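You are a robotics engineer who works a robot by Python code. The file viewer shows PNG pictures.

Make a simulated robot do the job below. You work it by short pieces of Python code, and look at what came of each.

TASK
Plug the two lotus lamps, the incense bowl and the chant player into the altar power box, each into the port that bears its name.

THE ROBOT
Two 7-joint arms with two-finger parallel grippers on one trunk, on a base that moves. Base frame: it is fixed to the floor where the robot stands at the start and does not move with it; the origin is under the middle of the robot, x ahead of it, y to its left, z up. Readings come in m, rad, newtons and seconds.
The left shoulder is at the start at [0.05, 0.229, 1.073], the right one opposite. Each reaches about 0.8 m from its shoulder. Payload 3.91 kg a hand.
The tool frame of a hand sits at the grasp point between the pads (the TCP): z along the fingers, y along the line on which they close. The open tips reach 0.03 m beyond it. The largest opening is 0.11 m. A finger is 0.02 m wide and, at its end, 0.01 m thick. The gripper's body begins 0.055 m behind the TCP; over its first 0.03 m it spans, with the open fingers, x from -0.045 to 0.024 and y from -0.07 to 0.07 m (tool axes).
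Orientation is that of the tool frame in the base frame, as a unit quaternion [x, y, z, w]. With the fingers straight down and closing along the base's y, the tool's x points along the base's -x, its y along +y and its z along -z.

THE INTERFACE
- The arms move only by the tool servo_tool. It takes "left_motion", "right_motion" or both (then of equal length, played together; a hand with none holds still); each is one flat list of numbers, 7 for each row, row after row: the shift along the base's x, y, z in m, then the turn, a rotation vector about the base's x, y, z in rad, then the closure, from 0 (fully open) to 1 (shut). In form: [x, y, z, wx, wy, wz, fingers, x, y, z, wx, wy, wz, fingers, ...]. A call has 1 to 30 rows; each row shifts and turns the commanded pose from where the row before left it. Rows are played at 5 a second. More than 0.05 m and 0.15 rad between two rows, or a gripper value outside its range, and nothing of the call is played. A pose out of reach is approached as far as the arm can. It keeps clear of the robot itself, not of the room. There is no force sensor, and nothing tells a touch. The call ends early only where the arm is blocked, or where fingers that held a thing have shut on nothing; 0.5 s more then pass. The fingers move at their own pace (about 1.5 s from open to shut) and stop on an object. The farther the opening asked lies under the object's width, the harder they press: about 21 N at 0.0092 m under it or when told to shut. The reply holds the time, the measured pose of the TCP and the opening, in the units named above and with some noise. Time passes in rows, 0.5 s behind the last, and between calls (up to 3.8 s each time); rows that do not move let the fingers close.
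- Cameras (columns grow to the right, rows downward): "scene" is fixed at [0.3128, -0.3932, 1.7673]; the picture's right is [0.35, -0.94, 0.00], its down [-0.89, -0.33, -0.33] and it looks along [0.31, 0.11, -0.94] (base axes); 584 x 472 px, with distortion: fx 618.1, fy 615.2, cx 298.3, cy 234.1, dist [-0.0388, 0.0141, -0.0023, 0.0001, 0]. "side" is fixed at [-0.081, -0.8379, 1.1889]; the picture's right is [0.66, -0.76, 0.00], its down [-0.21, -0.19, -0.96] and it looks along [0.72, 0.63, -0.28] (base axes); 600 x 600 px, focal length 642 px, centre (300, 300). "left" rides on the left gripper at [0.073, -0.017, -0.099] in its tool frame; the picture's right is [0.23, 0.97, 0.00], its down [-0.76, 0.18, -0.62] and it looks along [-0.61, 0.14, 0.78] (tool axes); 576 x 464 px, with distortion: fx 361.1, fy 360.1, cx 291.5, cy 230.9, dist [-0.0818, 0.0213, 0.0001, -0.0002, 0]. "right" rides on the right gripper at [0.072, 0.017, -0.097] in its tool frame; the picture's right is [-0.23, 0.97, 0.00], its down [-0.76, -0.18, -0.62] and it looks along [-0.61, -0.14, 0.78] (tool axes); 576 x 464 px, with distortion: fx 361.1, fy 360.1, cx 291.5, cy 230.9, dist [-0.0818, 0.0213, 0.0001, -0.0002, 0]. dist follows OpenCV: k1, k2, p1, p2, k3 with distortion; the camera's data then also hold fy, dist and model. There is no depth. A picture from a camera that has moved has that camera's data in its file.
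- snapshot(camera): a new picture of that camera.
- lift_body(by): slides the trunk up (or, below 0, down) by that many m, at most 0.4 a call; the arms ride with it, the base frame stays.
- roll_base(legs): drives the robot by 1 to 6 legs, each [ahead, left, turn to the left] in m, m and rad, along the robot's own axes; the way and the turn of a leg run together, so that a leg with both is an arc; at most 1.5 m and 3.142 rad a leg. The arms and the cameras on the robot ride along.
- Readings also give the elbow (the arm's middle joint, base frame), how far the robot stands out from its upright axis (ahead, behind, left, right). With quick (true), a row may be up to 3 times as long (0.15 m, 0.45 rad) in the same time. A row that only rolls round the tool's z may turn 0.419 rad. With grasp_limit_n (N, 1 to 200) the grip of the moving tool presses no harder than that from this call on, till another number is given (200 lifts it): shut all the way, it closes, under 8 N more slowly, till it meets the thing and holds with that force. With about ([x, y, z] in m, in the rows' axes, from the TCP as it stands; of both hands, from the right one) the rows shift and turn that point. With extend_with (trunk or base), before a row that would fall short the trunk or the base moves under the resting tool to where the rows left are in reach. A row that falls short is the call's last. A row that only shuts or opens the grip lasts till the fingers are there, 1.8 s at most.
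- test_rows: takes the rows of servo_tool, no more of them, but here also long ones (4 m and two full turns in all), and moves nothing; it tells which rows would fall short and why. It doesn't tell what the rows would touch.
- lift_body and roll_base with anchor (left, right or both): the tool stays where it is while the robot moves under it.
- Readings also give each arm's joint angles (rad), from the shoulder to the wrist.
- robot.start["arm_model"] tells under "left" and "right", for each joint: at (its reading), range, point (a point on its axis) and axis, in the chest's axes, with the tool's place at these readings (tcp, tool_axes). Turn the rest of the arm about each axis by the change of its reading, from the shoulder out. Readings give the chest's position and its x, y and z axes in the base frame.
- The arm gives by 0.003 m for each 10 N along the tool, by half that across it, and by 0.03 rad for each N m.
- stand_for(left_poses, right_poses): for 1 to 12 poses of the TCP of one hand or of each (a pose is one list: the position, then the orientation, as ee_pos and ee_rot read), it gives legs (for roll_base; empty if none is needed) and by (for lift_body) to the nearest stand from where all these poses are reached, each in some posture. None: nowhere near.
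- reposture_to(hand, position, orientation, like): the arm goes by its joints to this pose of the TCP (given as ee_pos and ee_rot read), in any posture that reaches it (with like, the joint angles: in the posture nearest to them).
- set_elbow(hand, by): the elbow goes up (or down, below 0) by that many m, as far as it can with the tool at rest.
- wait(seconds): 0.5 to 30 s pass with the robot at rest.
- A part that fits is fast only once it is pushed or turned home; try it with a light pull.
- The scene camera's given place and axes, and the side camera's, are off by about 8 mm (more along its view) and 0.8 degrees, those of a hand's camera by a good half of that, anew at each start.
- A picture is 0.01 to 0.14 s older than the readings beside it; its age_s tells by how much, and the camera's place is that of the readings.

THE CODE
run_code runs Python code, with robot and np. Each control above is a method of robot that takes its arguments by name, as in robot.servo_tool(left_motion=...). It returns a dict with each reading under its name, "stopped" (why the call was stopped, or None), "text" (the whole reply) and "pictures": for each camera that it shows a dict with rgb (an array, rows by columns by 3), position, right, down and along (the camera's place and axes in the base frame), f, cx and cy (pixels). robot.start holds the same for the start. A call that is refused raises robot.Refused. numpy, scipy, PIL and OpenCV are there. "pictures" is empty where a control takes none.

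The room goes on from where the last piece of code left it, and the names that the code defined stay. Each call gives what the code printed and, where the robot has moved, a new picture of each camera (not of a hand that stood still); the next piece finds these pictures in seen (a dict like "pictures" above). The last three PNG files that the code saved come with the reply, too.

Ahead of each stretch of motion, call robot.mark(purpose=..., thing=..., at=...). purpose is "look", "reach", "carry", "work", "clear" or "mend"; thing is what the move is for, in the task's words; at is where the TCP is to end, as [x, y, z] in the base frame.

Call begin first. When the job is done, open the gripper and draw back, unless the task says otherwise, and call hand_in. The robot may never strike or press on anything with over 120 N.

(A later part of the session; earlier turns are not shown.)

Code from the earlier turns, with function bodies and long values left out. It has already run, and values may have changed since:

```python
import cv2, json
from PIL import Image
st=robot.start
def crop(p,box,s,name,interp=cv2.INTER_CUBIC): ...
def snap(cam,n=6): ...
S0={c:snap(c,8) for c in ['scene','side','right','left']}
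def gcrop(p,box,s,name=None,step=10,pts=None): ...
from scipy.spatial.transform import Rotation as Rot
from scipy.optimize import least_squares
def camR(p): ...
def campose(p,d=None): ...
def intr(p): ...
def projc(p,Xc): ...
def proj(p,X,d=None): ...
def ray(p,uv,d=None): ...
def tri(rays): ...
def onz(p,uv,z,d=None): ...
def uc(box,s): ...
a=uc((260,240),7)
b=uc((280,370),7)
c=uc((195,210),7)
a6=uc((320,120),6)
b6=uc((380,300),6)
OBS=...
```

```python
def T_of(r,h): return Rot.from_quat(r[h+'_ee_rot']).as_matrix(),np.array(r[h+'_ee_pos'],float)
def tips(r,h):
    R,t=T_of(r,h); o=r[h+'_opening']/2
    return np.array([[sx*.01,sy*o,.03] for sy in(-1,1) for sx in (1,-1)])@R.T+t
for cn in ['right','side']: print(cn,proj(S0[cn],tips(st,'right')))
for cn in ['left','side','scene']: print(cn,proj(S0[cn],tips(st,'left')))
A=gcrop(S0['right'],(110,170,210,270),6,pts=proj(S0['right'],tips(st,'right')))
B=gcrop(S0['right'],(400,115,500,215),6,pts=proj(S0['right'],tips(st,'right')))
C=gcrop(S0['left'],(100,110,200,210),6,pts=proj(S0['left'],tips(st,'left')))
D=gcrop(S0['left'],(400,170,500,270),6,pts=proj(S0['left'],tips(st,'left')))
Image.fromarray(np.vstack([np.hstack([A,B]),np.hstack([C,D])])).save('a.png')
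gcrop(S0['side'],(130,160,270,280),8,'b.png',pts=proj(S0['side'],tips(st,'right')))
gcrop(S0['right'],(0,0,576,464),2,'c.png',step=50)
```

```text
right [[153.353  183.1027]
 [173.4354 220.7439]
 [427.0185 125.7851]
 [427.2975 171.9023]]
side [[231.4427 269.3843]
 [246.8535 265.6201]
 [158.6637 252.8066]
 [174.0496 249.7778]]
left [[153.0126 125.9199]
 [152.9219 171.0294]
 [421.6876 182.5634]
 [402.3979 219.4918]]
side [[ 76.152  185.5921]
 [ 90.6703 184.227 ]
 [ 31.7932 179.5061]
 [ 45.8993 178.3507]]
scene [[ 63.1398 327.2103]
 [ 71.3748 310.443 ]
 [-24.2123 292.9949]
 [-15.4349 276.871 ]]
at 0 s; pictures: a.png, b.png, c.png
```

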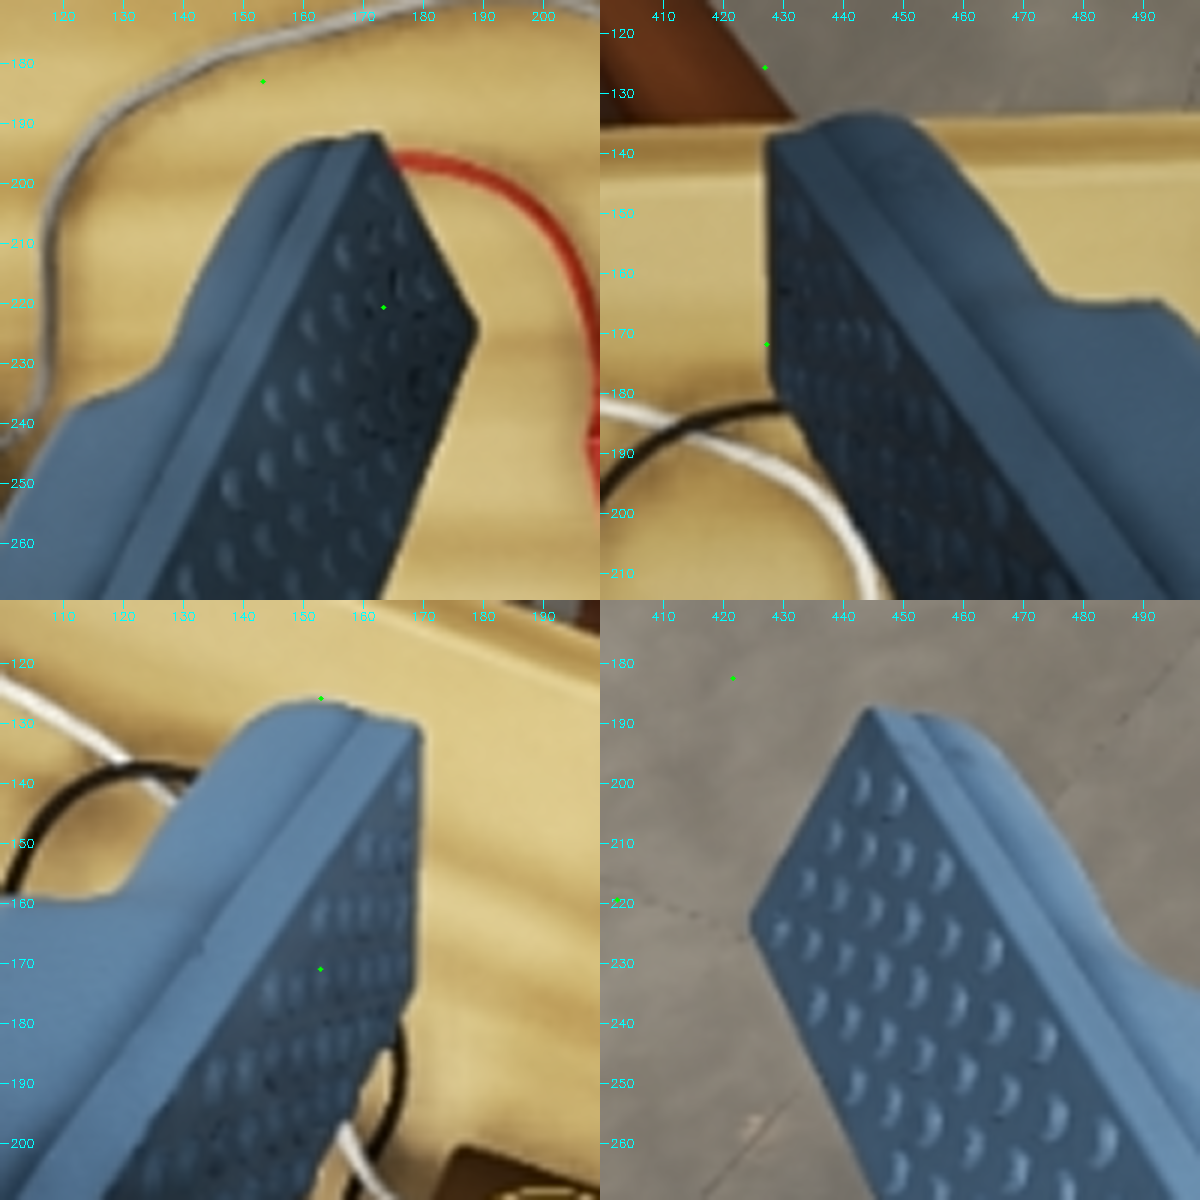

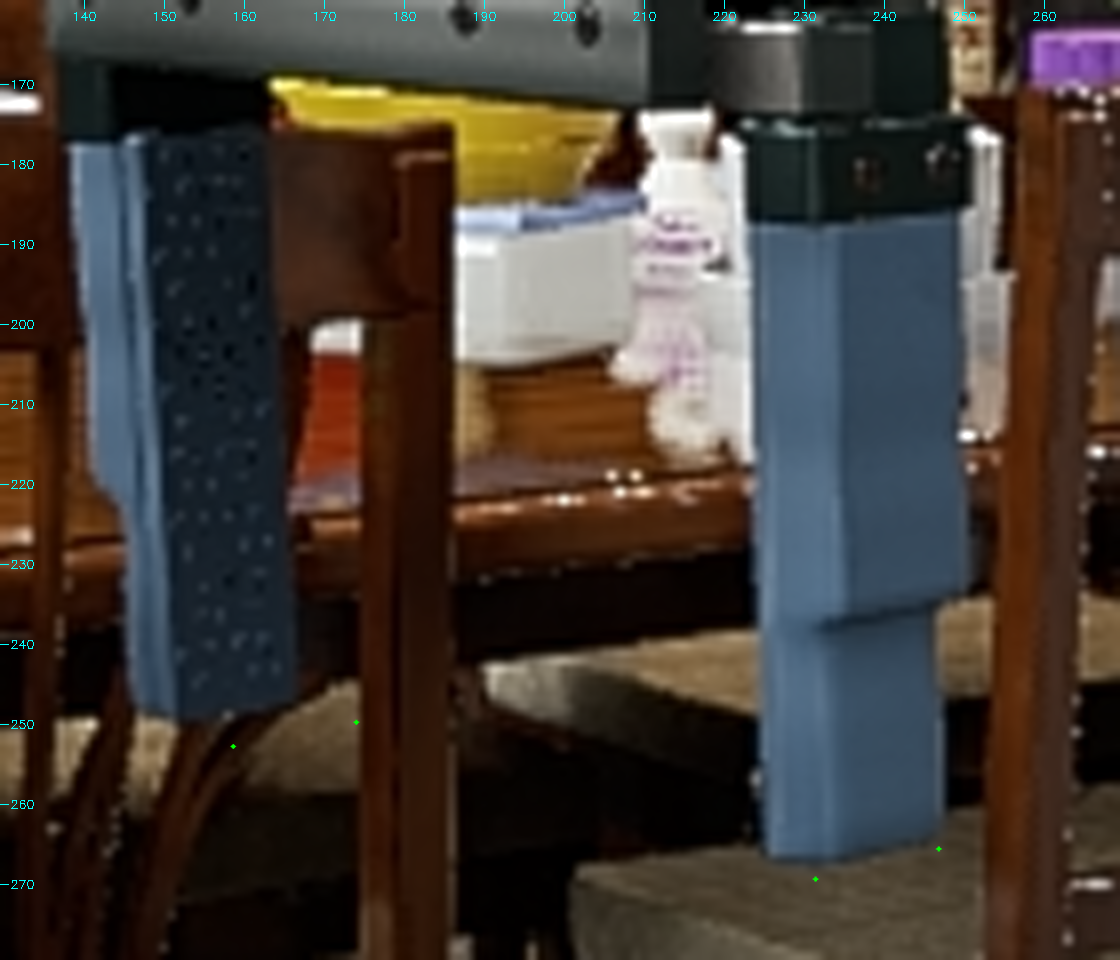

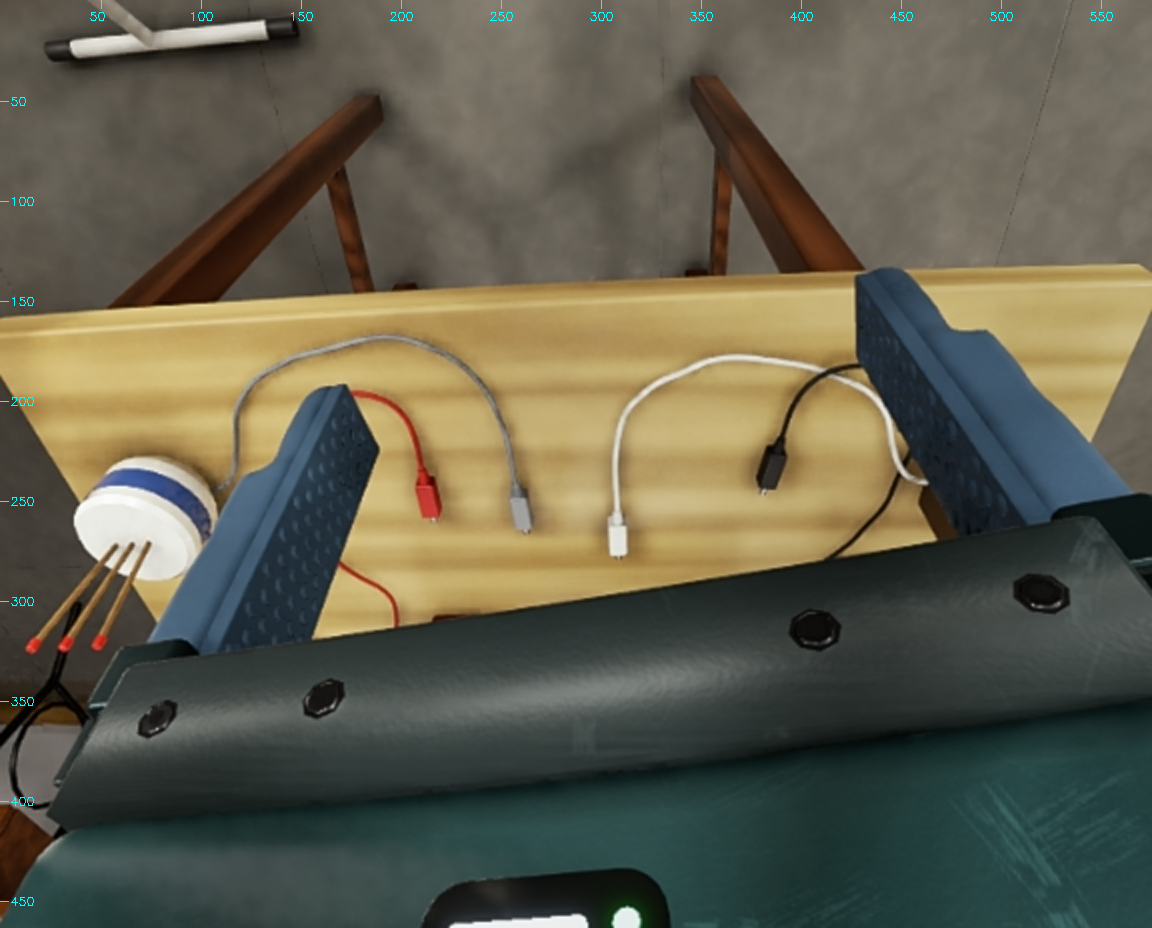

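```python
sa=uc((0,100),4); lb=uc((0,100),4); sc=uc((0,160),5); s8=uc((130,160),8)
OBS.update({
'tab_L':{'scene':sc(609,521),'side':sa(619,1065),'left':lb(1127,230)},
'ch_TFL':{'scene':sc(887,201),'side':sa(933,836),'left':lb(852,600)},
'ch_TFR':{'scene':sc(1073,303),'side':sa(1026,879),'left':lb(647,536)},
'ch_TBR':{'scene':sc(1154,180),'left':lb(618,636)},
'ch_TBL':{'scene':sc(971,81),'side':sa(1030,818),'left':lb(816,696)},
'ch_BFR':{'scene':sc(1096,386),'side':sa(1030,1066),'left':lb(704,401)},
'ch_BFL':{'side':sa(937,1016),'left':lb(889,461)},
})
OBS['white_FL']['left']=lb(86,391);OBS['white_FR']['left']=lb(45,382);OBS['white_BR']['left']=lb(39,316);OBS['white_BL']['left']=lb(80,324)
r1=uc((110,170),6);r2=uc((400,115),6);l1=uc((100,110),6);l2=uc((400,170),6)
# (view, hand, sx, sy, uv)
TIP=[('right','right',1,-1,r1(379,131)),('right','right',-1,-1,r1(481,328)),('right','right',1,1,r2(166,136)),('right','right',-1,1,r2(170,382)),
('left','left',1,-1,l1(423,124)),('left','left',-1,-1,l1(417,388)),('left','left',1,1,l2(270,104)),('left','left',-1,1,l2(147,324)),
('side','right',1,1,s8(180,723)),('side','right',-1,1,s8(299,701)),('side','right',1,-1,s8(765,856)),
('side','left',1,1,sa(103,312)),('side','left',-1,1,sa(159,306)),('side','left',1,-1,sa(282,335))]
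am=st['arm_model']
MOUNT={}
for h in ['left','right']:
    Rt=np.array(am[h]['tool_axes']).T; U,_,Vt=np.linalg.svd(Rt); Rt=U@Vt
    tt=np.array(am[h]['tcp'])+np.array(st['chest position'])
    Rc,tc=campose(S0[h]); MOUNT[h]=(Rt.T@Rc,Rt.T@(tc-tt)); print(h,MOUNT[h])
def toolpose(p,h='right'):
    Rc,tc=campose(p); Rt=Rc@MOUNT[h][0].T; return Rt,tc-Rt@MOUNT[h][1]
names=list(OBS); cams=['scene','side','right','left']
X0=np.array([tri([ray(S0[cn],uv) for cn,uv in OBS[k].items()])[0] for k in names])
def res(x):
    d={cn:x[6*i:6*i+6] for i,cn in enumerate(cams)}; g=x[24:28]; X=dict(zip(names,x[28:].reshape(-1,3)))
    r=[]
    for cn in cams:
        s=1 if cn in('scene','side') else .6
        r+=list(d[cn]/(s*np.array([.006,.006,.01,.01,.01,.01])))
    r+=list(g/np.array([.001,.001,.001,.0005]))
    for k in names:
        for cn,uv in OBS[k].items(): r+=list((proj(S0[cn],X[k],d[cn])-uv)/(.25 if k[0]=='p' else .6))
    for cn,h,sx,sy,uv in TIP:
        Rt,tt=toolpose(S0[h],h)
        P=Rt@np.array([sx*(.01+g[0])+g[3],sy*(.055+g[1]),.03+g[2]])+tt
        r+=list((proj(S0[cn],P,d[cn])-uv)/.6)
    for grp in [[k for k in names if k.split('_')[0] in('white','grey','red','black')],['p0','p1','p2','p3'],['box_BFR','box_BFL','ch_BFR','ch_BFL','tab_L'],['box_TFL','box_TFR','box_TBR','box_TBL']]:
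        z=np.array([X[k][2] for k in grp]); r+=list((z-z.mean())/.0007)
    return np.array(r)
sol=least_squares(res,np.r_[np.zeros(28),X0.ravel()],x_scale=.01,loss='soft_l1')
DC={cn:sol.x[6*i:6*i+6] for i,cn in enumerate(cams)};print(DC,sol.x[24:28],np.sqrt(np.mean(sol.fun**2)))
XW=dict(zip(names,sol.x[28:].reshape(-1,3)))
for k in names: print(k,XW[k])
dv=XW['p0']-XW['p3'];print(np.linalg.norm(dv)/3,np.degrees(np.arctan2(-dv[0],dv[1])))
for n in ('white','grey','red','black'):
    f=(XW[n+'_FL']+XW[n+'_FR'])/2;bk=(XW[n+'_BL']+XW[n+'_BR'])/2
    print(n,(f+bk)/2,np.linalg.norm(f-bk),np.degrees(np.arctan2(*(f-bk)[[1,0]])))
print('legs',onz(S0['right'],(186,48),0,DC['right']),onz(S0['right'],(352,38),0,DC['right']))
```

```text
left (array([[ 0.2289, -0.7597, -0.6087],
       [ 0.9735,  0.179 ,  0.1427],
       [ 0.0005, -0.6252,  0.7804]]), array([ 0.073 , -0.0169, -0.1   ]))
right (array([[-0.2258, -0.7622, -0.6067],
       [ 0.9742, -0.1764, -0.1411],
       [ 0.0005, -0.6229,  0.7823]]), array([ 0.0719,  0.0167, -0.097 ]))
{'scene': array([ 0.003 , -0.0011,  0.0041,  0.0022,  0.0175,  0.0021]), 'side': array([ 0.006 ,  0.0006,  0.0057, -0.0016, -0.0009,  0.0002]), 'right': array([-0.0026, -0.001 , -0.0122, -0.0009, -0.0045,  0.0053]), 'left': array([-0.0067, -0.0016,  0.003 ,  0.0049, -0.0043,  0.0049])} [-0.0003  0.0005 -0.0001  0.    ] 0.523734159518347
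white_FL [ 0.6276 -0.3956  0.8089]
white_FR [ 0.6255 -0.4083  0.8093]
white_BR [ 0.5969 -0.4031  0.8091]
white_BL [ 0.599  -0.3905  0.8088]
grey_FL [ 0.5859 -0.4568  0.8091]
grey_FR [ 0.5842 -0.4685  0.8091]
grey_BR [ 0.5553 -0.4645  0.8088]
grey_BL [ 0.5573 -0.4529  0.8088]
red_FL [ 0.56   -0.5179  0.8092]
red_FR [ 0.5578 -0.5294  0.8093]
red_BR [ 0.5293 -0.5238  0.809 ]
red_BL [ 0.5315 -0.5122  0.809 ]
black_FL [ 0.5886 -0.284   0.8092]
black_FR [ 0.585  -0.2951  0.8092]
black_BR [ 0.5578 -0.2855  0.8092]
black_BL [ 0.5619 -0.2744  0.8091]
p0 [ 0.7094 -0.3615  0.8366]
p1 [ 0.6984 -0.4208  0.8365]
p2 [ 0.6874 -0.4802  0.8365]
p3 [ 0.6762 -0.5393  0.8366]
box_TFL [ 0.7179 -0.3332  0.8657]
box_TFR [ 0.6739 -0.5684  0.8654]
box_TBR [ 0.7786 -0.588   0.8658]
box_TBL [ 0.8223 -0.3529  0.8657]
box_BFR [ 0.6718 -0.5688  0.7989]
box_BFL [ 0.7157 -0.3342  0.7987]
tab_L [ 0.4912 -0.042   0.7986]
ch_TFL [ 0.601  -0.1079  0.8777]
ch_TFR [ 0.5894 -0.1738  0.8768]
ch_TBR [ 0.6355 -0.1829  0.8773]
ch_TBL [ 0.6485 -0.1162  0.8766]
ch_BFR [ 0.5892 -0.174   0.7995]
ch_BFL [ 0.6019 -0.1074  0.7992]
0.06029249914317475 -10.551420643846289
white [ 0.6123 -0.3994  0.809 ] 0.029043286611454062 -10.145435482369555
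grey [ 0.5707 -0.4606  0.8089] 0.02900416181453773 -7.832549764976441
red [ 0.5447 -0.5208  0.8091] 0.02907349579204294 -11.173654919351216
black [ 0.5733 -0.2848  0.8092] 0.02866014608325088 -19.599357871122898
legs [ 0.3947 -0.7033  0.    ] [ 0.4865 -0.2095  0.    ]
at 0 s; pictures: none, as the robot has not moved
```

```python
R0=Rot.from_quat([0,1,0,0])
def Ryaw(deg,tilt=0): return Rot.from_euler('z',deg,degrees=True)*Rot.from_euler('y',-tilt,degrees=True)*R0
YAW=-10.55; U=np.array([np.cos(np.radians(YAW)),np.sin(np.radians(YAW)),0]); V=np.array([-U[1],U[0],0]); Z=np.array([0,0,1.])
PL={'white':([.6123,-.3994],-10.1),'grey':([.5707,-.4606],-7.8),'red':([.5447,-.5208],-11.2),'black':([.5733,-.2848],-19.6)}
for tilt in (0,15,30):
    poses=[list(np.r_[xy,.83,Ryaw(y,tilt).as_quat()]) for xy,y in PL.values()]+[list(np.r_[XW[k]-U*.012+Z*.026,Ryaw(YAW,tilt).as_quat()]) for k in('p0','p1','p2','p3')]+[list(np.r_[.62,-.41,.98,Ryaw(YAW,tilt).as_quat()])]
    print(tilt,robot.stand_for(right_poses=[[float(v) for v in p] for p in poses]))
print('edge u',XW['tab_L']@U, [(XW[k]@U,XW[k]@V) for k in('p0','p1','p2','p3')])
def fk(q,h='right'):
    m=am[h]; R=np.eye(3);t=np.zeros(3);pts=[]
    for i in range(7):
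        p=np.array(m['point'][i]);ax=np.array(m['axis'][i]);ax/=np.linalg.norm(ax)
        pts.append(R@p+t)
        Ri=Rot.from_rotvec(ax*(q[i]-m['at'][i])).as_matrix()
        t=R@(p-Ri@p)+t;R=R@Ri
    return R@np.array(m['tool_axes']).T,R@np.array(m['tcp'])+t,np.array(pts)
P=np.array(am['right']['point']);print(np.linalg.norm(P[3]-P[1]),np.linalg.norm(P[5]-P[3]))
```

```text
0 {'stopped': None, 'text': 'legs: [[0.15, -0.15, 0.0]]\nby: 0.0', 'legs': [[0.15, -0.15, 0.0]], 'by': 0.0, 'pictures': {}}
15 {'stopped': None, 'text': 'legs: [[0.15, -0.075, 0.0]]\nby: 0.0', 'legs': [[0.15, -0.075, 0.0]], 'by': 0.0, 'pictures': {}}
30 {'stopped': None, 'text': 'legs: [[0.075, -0.075, 0.0]]\nby: 0.0', 'legs': [[0.075, -0.075, 0.0]], 'by': 0.0, 'pictures': {}}
edge u 0.4905745555090441 [(np.float64(0.7635520834978116), np.float64(-0.22551213830679656)), (np.float64(0.7636535800913252), np.float64(-0.28580823683699763)), (np.float64(0.7636658196762488), np.float64(-0.3461867442288613)), (np.float64(0.7635475986560717), np.float64(-0.4063896355691076))]
0.31057908815630203 0.3006114601940518
at 0 s; pictures: scene, side
```

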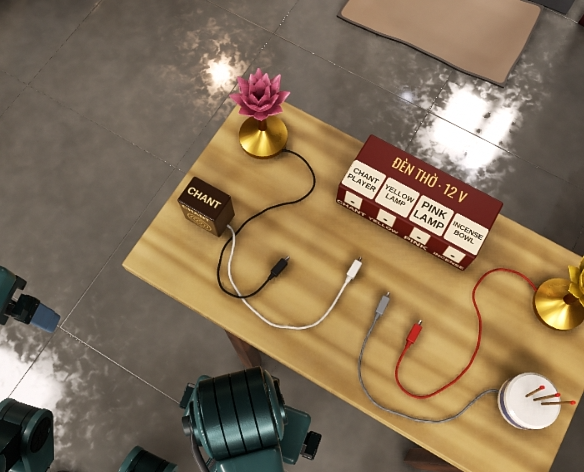

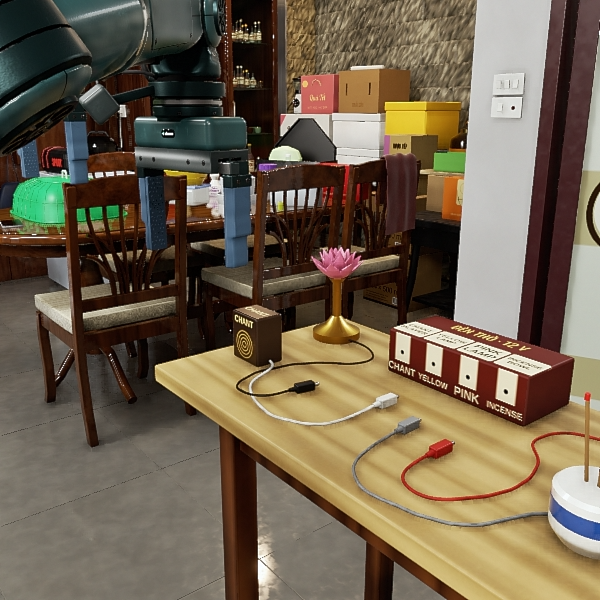

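```python
robot.mark(purpose="reach",thing="chant player's plug",at=[0.610,-0.399,0.83])
r=robot.roll_base(legs=[[0.14,-0.08,0.0]])
print(r['text'])
S1={c:snap(c,4) for c in ['scene','side','right','left']}
for h in('right','left'):
    Rt,tt=toolpose(S1[h],h);print(tt,Rot.from_matrix(Rt).as_quat(),S1[h]['age_s'])
print(proj(S1['right'],np.array([XW[k] for k in ['white_FL','white_BR','p0','p1','p2','p3']]),DC['right']))
gcrop(S1['right'],(100,100,500,340),3,'a.png',step=20,pts=proj(S1['right'],np.array(list(XW.values())),DC['right']))
```

```text
clock: 1.7
left_ee_pos: [0.4951, -0.1345, 1.1289]
left_ee_rot: [-0.001, 1.0, 0.0, 0.0]
left_opening: 0.1101
left_joint angles: [1.955, 0.031, -1.192, 1.471, -1.197, 1.97, -1.552]
left_elbow: [0.4787, 0.1376, 1.1955]
right_ee_pos: [0.4725, -0.4341, 1.0772]
right_ee_rot: [0.001, 1.0, 0.0, 0.0]
right_opening: 0.1101
right_joint angles: [-0.035, 2.011, 0.452, 2.016, -0.991, 1.717, -2.541]
right_elbow: [0.2188, -0.5842, 1.2131]
trunk travel left (down, up): [-0.293, 0.21]
robot x, y, heading: [0.1483, -0.0801, 0.001]
stands out: [0.406, 0.295, 0.295, 0.579]
chest position: [0.1463, -0.0813, 1.0743]
chest axes: [[1.0, 0.0, -0.0004], [0.0, 1.0, 0.0002], [0.0004, -0.0002, 1.0]]
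[ 0.4712 -0.4329  1.0765] [ 0.0019  1.     -0.0001 -0.0001] 0.034
[ 0.4933 -0.134   1.1296] [ 0.0004  1.      0.0001 -0.0015] 0.041
[[355.269  183.9089]
 [345.2433 163.0885]
 [393.178  243.8263]
 [345.7316 245.8116]
 [298.2238 247.7684]
 [251.2024 249.6212]]
at 2 s; pictures: scene, right, left, side, a.png
```

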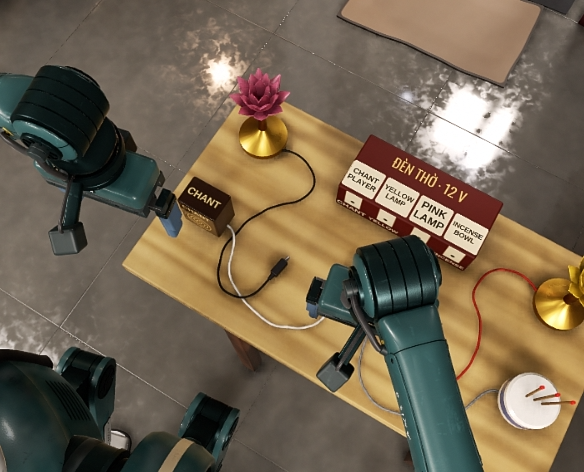

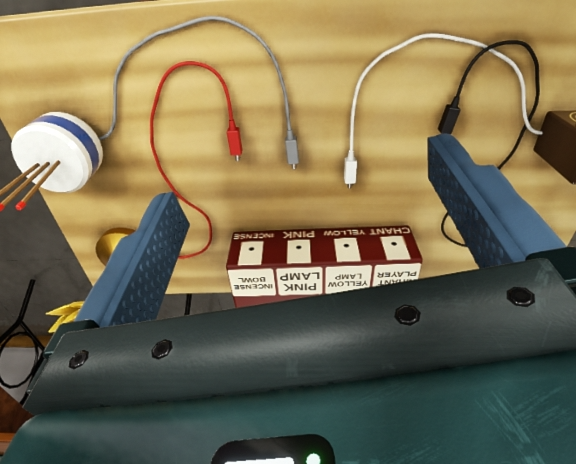

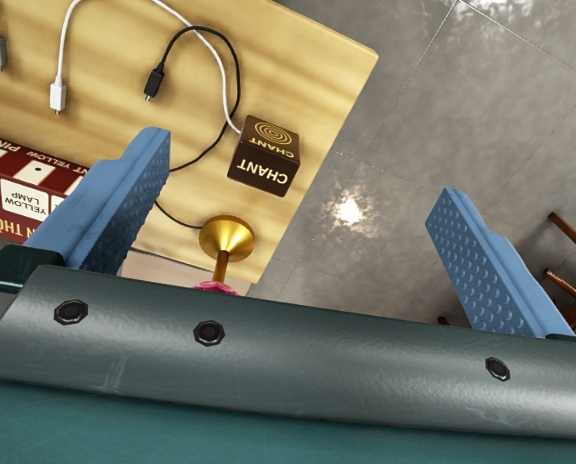

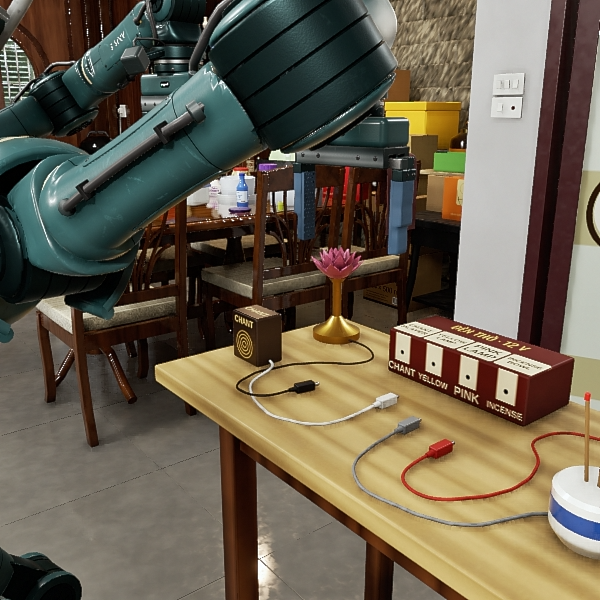

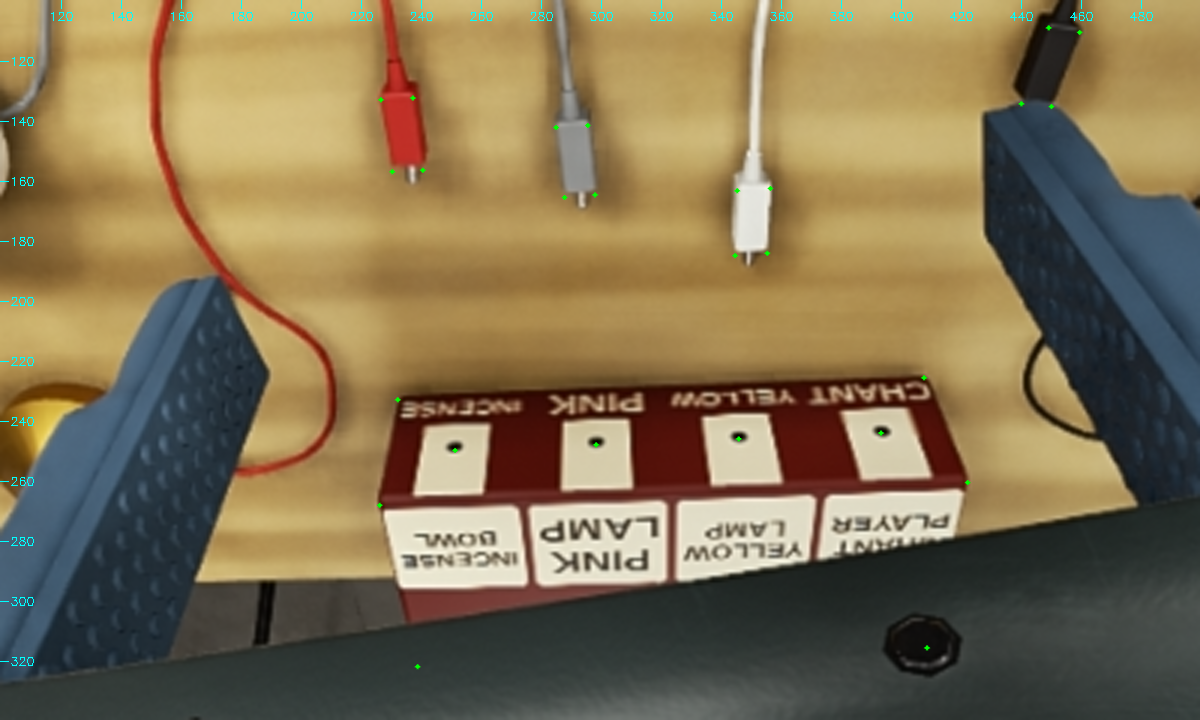

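```python
for src in (r['pictures'],seen,S1):
    for h in ('right','left'):
        if h in src: print(h,src[h]['position'],src[h]['right'],src[h]['along'],src[h]['age_s'])
q=robot.snapshot(camera='right');print({k:v for k,v in q.items() if k!='pictures'})
print(repr(r['right_ee_rot']),repr(r['right_joint angles']),repr(r['right_ee_pos']))
for rr in (st,r):
    for h in ('right','left'):
        R_,t_,_=fk(rr[h+'_joint angles'],h); print(h,np.array(rr['chest axes']).T@t_+rr['chest position'],rr[h+'_ee_pos'])
```

```text
right [ 0.3994 -0.4159  1.1735] [ 0.2295  0.9733 -0.0008] [ 0.606  -0.1435 -0.7824] 0.034
left [ 0.4206 -0.1509  1.2298] [-0.228   0.9737  0.0003] [ 0.6064  0.1423 -0.7823] 0.041
right [ 0.3994 -0.4159  1.1735] [ 0.2295  0.9733 -0.0008] [ 0.606  -0.1435 -0.7824] 0.034
left [ 0.4206 -0.1509  1.2298] [-0.228   0.9737  0.0003] [ 0.6064  0.1423 -0.7823] 0.041
{'stopped': None, 'text': 'taken', 'taken': ''}
[0.001, 1.0, 0.0, 0.0] [-0.035, 2.011, 0.452, 2.016, -0.991, 1.717, -2.541] [0.4725, -0.4341, 1.0772]
right [ 0.3263 -0.353   1.0769] [0.3258, -0.354, 1.0768]
left [ 0.3486 -0.0538  1.1301] [0.3491, -0.0543, 1.1301]
right [ 0.4722 -0.4344  1.0776] [0.4725, -0.4341, 1.0772]
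left [ 0.4945 -0.1352  1.1308] [0.4951, -0.1345, 1.1289]
at 2 s; pictures: none, as the robot has not moved
```

```python
from scipy.interpolate import CubicSpline
CMD={'p':np.array([0.4720,-0.4338,1.0770]),'R':Rot.from_quat([0.0008,1,0,0]),'g':0.0}
LOG=[]
def gclos(o): return float(np.clip(1-o/0.11,0,1))
def plan(p,R=None,g=None,via=(),speed=0.12,n=None,gspan=(0,1),rspan=(0,1)):
    p0=CMD['p'];Ra=CMD['R'];R=R if R is not None else Ra;g0=CMD['g'];g=g0 if g is None else g
    ctrl=np.array([p0,*via,p],float)
    ts=np.linspace(0,1,400); from math import comb
    m=len(ctrl)-1; C=sum(comb(m,i)*((1-ts)**(m-i)*ts**i)[:,None]*ctrl[i] for i in range(m+1))
    L=np.r_[0,np.cumsum(np.linalg.norm(np.diff(C,axis=0),axis=1))]
    rv=(R*Ra.inv()).as_rotvec()
    if n is None: n=int(np.clip(np.ceil(max(L[-1]/speed,np.linalg.norm(rv)/.4)*5),2,30))
    s=(1-np.cos(np.pi*np.arange(n+1)/n))/2
    Pn=np.stack([np.interp(s*L[-1],L,C[:,i]) for i in range(3)],1) if L[-1]>1e-9 else np.repeat(p0[None],n+1,0)
    sr=np.clip((s-rspan[0])/(rspan[1]-rspan[0]),0,1)
    rows=[]
    for i in range(n):
        f=np.clip(((i+1)/n-gspan[0])/(gspan[1]-gspan[0]),0,1)
        rows+=[*(Pn[i+1]-Pn[i]),*(rv*(sr[i+1]-sr[i])),g0+(g-g0)*f]
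    CMD.update(p=np.array(p,float),R=R,g=g)
    return [float(v) for v in rows]
def run(rows,**kw):
    r=robot.servo_tool(right_motion=rows,**kw)
    R_,t_,_=fk(r['right_joint angles'])
    LOG.append((dict(CMD),r))
    print('stopped',r['stopped'],'t',r['clock'],'\n cmd',CMD['p'],'ee',r['right_ee_pos'],'fk(chest)',t_,'chest',r['chest position'],r['trunk travel left (down, up)'],'\n rot err ee',(Rot.from_quat(r['right_ee_rot'])*CMD['R'].inv()).as_rotvec(),'fk',(Rot.from_matrix(R_)*CMD['R'].inv()).as_rotvec(),'open',r['right_opening'],'q',r['right_joint angles'],'elbow',r['right_elbow'],'\n cmd-fk',CMD['p']-t_)
    return r
def test(rows):
    t=robot.test_rows(right_motion=rows); print(t['text']); return t
rows=plan([0.585,-0.402,0.945],Ryaw(-10.2),via=[[0.56,-0.41,1.02]],speed=.12)
test(rows)
r=run(rows)
S2={c:snap(c,4) for c in ['side','right']}; S2['r']=r
gcrop(S2['right'],(100,40,500,340),3,'a.png',step=20,pts=proj(S2['right'],np.array(list(XW.values())),DC['right']))
```

```text
every row is in reach
stopped None t 4.4 
 cmd [ 0.585 -0.402  0.945] ee [0.5844, -0.4022, 0.9466] fk(chest) [ 0.4388 -0.3197 -0.1285] chest [0.1465, -0.0814, 1.0743] [-0.293, 0.21] 
 rot err ee [ 0.0005  0.006  -0.0002] fk [0.002  0.0031 0.0021] open 0.1101 q [-0.634, 2.293, 0.496, 1.826, -1.056, 1.204, -2.409] elbow [0.338, -0.539, 1.2363] 
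 cmd-fk [ 0.1462 -0.0823  1.0735]
at 4 s; pictures: scene, right, side, a.png
```

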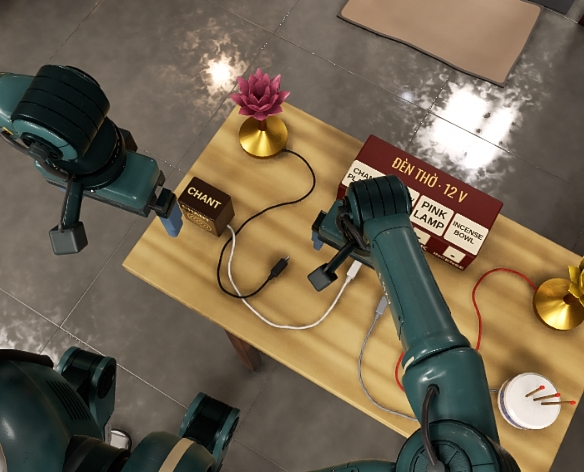

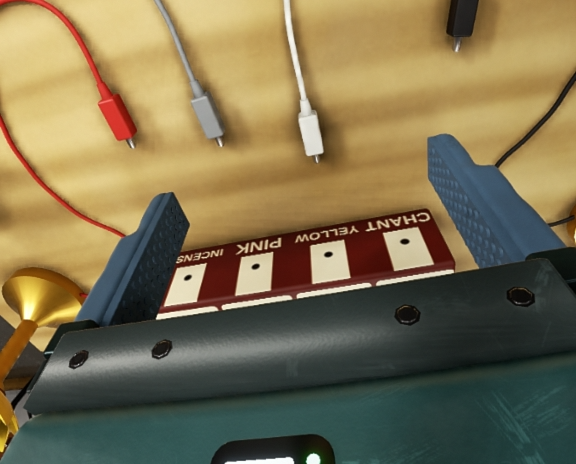

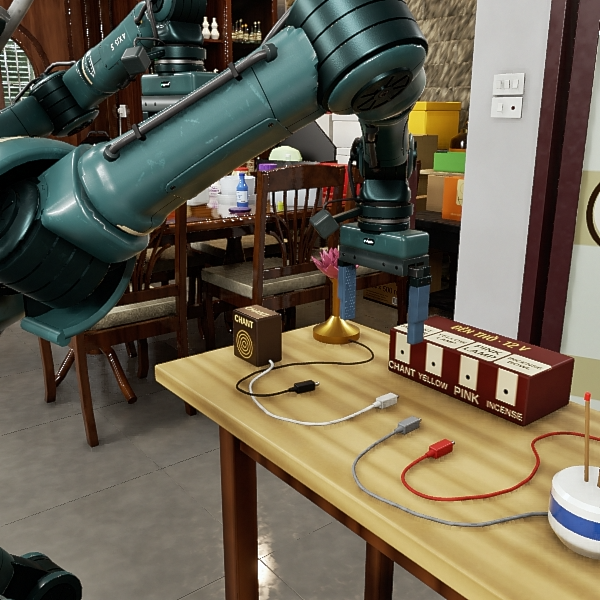

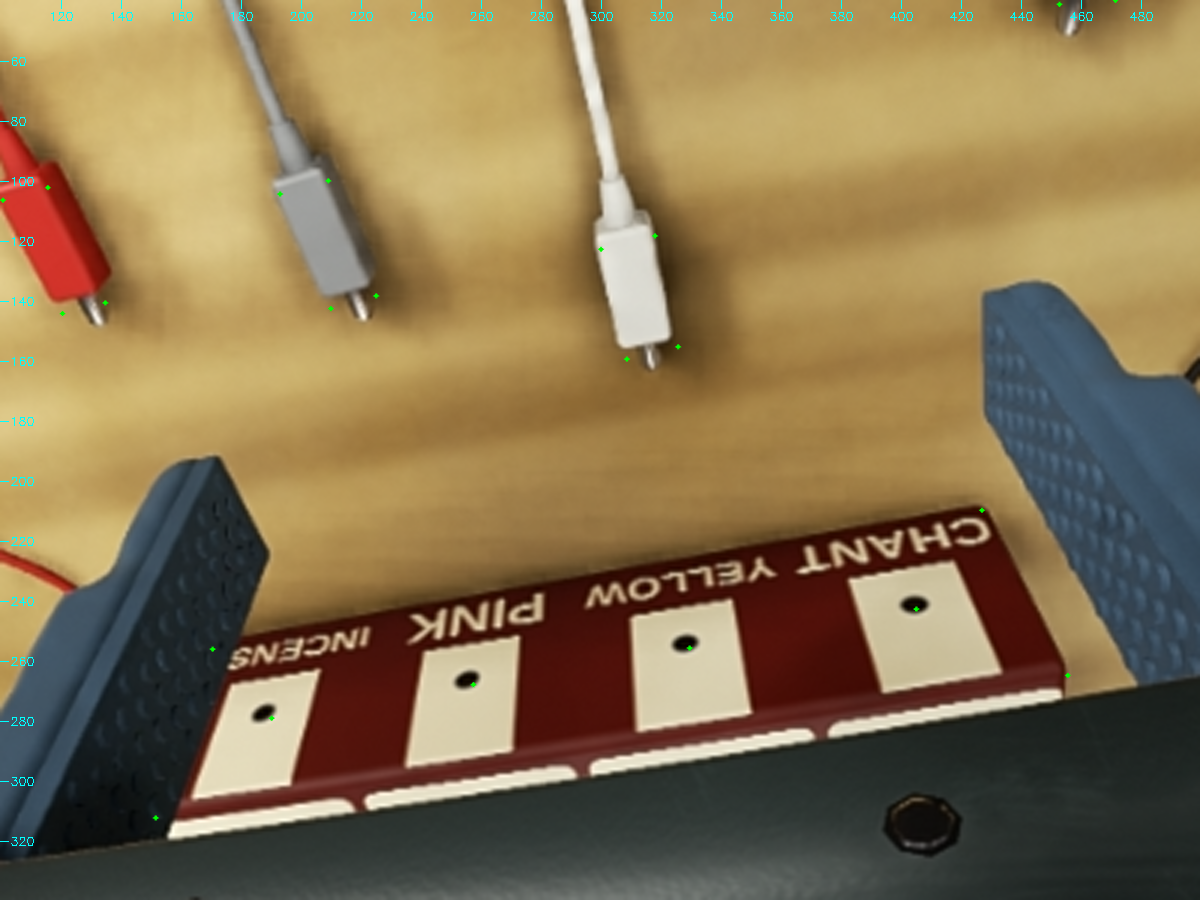

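```python
from scipy.ndimage import map_coordinates
Rt,tt=toolpose(S2['right']);print(tt,(Rot.from_matrix(Rt)*CMD['R'].inv()).as_rotvec())
def lin(a): return (np.clip(a,0,255)/255.)**2.2
def hole(p,uv,rad):
    g=p['rgb'][...,1].astype(float); uv=np.array(uv,float)
    yy,xx=np.mgrid[:g.shape[0],:g.shape[1]]
    m=(xx-uv[0])**2+(yy-uv[1])**2<=(rad*.8)**2
    gs=cv2.GaussianBlur(g,(0,0),1.0); i=np.argmin(np.where(m,gs,1e9)); uv=np.array([xx.flat[i],yy.flat[i]],float)
    m=(xx-uv[0])**2+(yy-uv[1])**2<=(rad*1.5)**2
    bg=np.percentile(g[m],75); lo=g.flat[i]
    n,lab=cv2.connectedComponents((g<(bg+lo)/2).astype(np.uint8)); mm=cv2.dilate((lab==lab.flat[i]).astype(np.uint8),np.ones((3,3),np.uint8))>0
    w=np.clip((bg-g)/(bg-lo)/.8,0,1)*mm
    return np.array([(w*xx).sum(),(w*yy).sum()])/w.sum(),w.sum()
def edgepts(p,a,b,n=8,w=3.,ch=1,fr=(.15,.85)):
    g=p['rgb'][...,ch].astype(float) if isinstance(ch,int) else p['rgb'].astype(float)@np.array(ch,float)
    a=np.array(a);b=np.array(b);d=(b-a)/np.linalg.norm(b-a);nn=np.array([-d[1],d[0]]);out=[]
    s=np.arange(-w,w+.01,.1)
    for f in np.linspace(*fr,n):
        c=a+(b-a)*f;P=c+s[:,None]*nn
        v=np.mean([map_coordinates(g,[P[:,1]+k*d[1],P[:,0]+k*d[0]],order=1) for k in(-.5,0,.5)],0)
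        gr=np.abs(np.gradient(cv2.GaussianBlur(v[:,None],(0,0),4)[:,0])); i=np.argmax(gr)
        m=(np.abs(s-s[i])<1.3); ww=np.clip(gr-.3*gr[i],0,None)*m
        out.append(c+nn*(ww*s).sum()/ww.sum())
    return np.array(out)
def fitline(P):
    c=P.mean(0);_,_,Vt=np.linalg.svd(P-c);n=Vt[1];return np.r_[n,-n@c]
def quad(p,C,w=3.,ch=1,it=2):
    C=np.array(C,float)
    for _ in range(it):
        Ls=[fitline(edgepts(p,C[i],C[(i+1)%4],n=12,w=w,ch=ch)) for i in range(4)]
        C=np.array([(lambda x:x[:2]/x[2])(np.cross(Ls[i-1],Ls[i])) for i in range(4)]); w=min(w,2.)
    return C
PANEL=np.array([[.015,-.013],[-.015,-.013],[-.015,.025],[.015,.025]])
def boxfeat(p,pr,ports=(0,1,2,3),rad=4):
    out={}
    for i in ports:
        X=XW['p%d'%i]; u0=pr(X); h,ar=hole(p,u0,rad); out[(i,-1)]=h
        C=pr(X+PANEL[:,:1]*V+PANEL[:,1:]*Z)+(h-u0); C2=quad(p,C,w=2.5)
        for j in range(4): out[(i,j)]=C2[j]
        print(i,h,round(ar,1),(C2-C).round(1).tolist())
    return out
BF={}
BF['side']=boxfeat(S0['side'],lambda X:proj(S0['side'],X,DC['side']))
BF['scene']=boxfeat(S0['scene'],lambda X:proj(S0['scene'],X,DC['scene']),rad=2)
BF['r1']=boxfeat(S1['right'],lambda X:proj(S1['right'],X,DC['right']))
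BF['r2']=boxfeat(S2['right'],lambda X:proj(S2['right'],X,DC['right']),rad=6)
A=gcrop(S2['right'],(150,210,450,320),4,pts=BF['r2'].values());B=gcrop(S0['side'],(385,320,535,420),8,pts=BF['side'].values())
Image.fromarray(np.vstack([A,B])).save('a.png')
def mosaic(items,s,name,cols=None):
    ims=[gcrop(it[0],it[1],s,pts=it[2] if len(it)>2 else None) for it in items]; cols=cols or len(ims)
    Image.fromarray(np.vstack([np.hstack(ims[i:i+cols]) for i in range(0,len(ims),cols)])).save(name)
mosaic([(S2['right'],(90,80,150,160)),(S2['right'],(180,80,240,160)),(S2['right'],(280,90,340,170))],8,'b.png')
mosaic([(S1['side'],(285,190,425,270)),(S2['side'],(315,280,455,360))],8,'c.png',1)
```

```text
[ 0.5833 -0.3998  0.9455] [ 0.0003  0.0043 -0.0015]
0 [401.9006 351.6804] 10.0 [[0.3, 1.5], [-0.1, 1.4], [0.2, -2.6], [0.5, -2.4]]
1 [432.962  363.5725] 11.0 [[0.3, 1.6], [-0.1, 1.4], [0.3, -2.7], [0.6, -2.6]]
2 [467.355  376.7253] 13.7 [[0.2, 1.6], [-0.2, 1.5], [0.3, -2.9], [0.5, -2.7]]
3 [505.377  391.2306] 16.0 [[0.3, 1.8], [-0.1, 1.6], [0.4, -2.9], [0.7, -2.7]]
0 [352.0782 201.6964] 6.9 [[0.3, 0.4], [-0.3, -0.1], [0.2, -1.7], [0.7, -1.5]]
1 [384.8248 219.3416] 6.6 [[0.4, 0.6], [-0.3, 0.2], [0.3, -1.6], [0.9, -1.4]]
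2 [418.2258 237.3137] 6.8 [[0.2, 0.4], [-0.4, 0.1], [0.5, -1.5], [1.1, -1.2]]
3 [452.0751 255.7618] 6.9 [[0.2, 0.3], [-0.4, 0.1], [0.8, -1.5], [1.3, -1.2]]
0 [393.5045 243.2561] 15.2 [[-1.0, -1.3], [-0.1, -0.8], [1.1, 2.4], [0.3, 2.8]]
1 [345.8992 245.1119] 14.8 [[-0.8, -1.2], [0.2, -0.9], [0.6, 2.3], [0.1, 2.7]]
2 [298.2811 246.8391] 14.8 [[-0.4, -0.9], [0.6, -1.0], [0.1, 2.2], [-0.4, 2.7]]
3 [251.0554 248.434 ] 15.6 [[-0.3, -0.9], [0.8, -1.0], [-0.1, 2.4], [-0.6, 2.9]]
0 [404.3109 241.0756] 44.3 [[-1.5, -1.3], [0.1, -1.6], [1.4, 2.3], [0.3, 3.3]]
1 [327.9061 253.9969] 40.2 [[-0.8, -1.3], [0.7, -1.7], [0.8, 3.4], [-0.6, 2.9]]
2 [255.2028 266.1013] 37.8 [[-0.5, -1.1], [1.1, -1.8], [-0.0, 3.2], [-1.1, 3.2]]
3 [187.4275 277.166 ] 33.1 [[-0.0, -1.2], [1.3, -1.6], [-0.7, 3.2], [-1.7, 3.5]]
at 4 s; pictures: a.png, b.png, c.png
```

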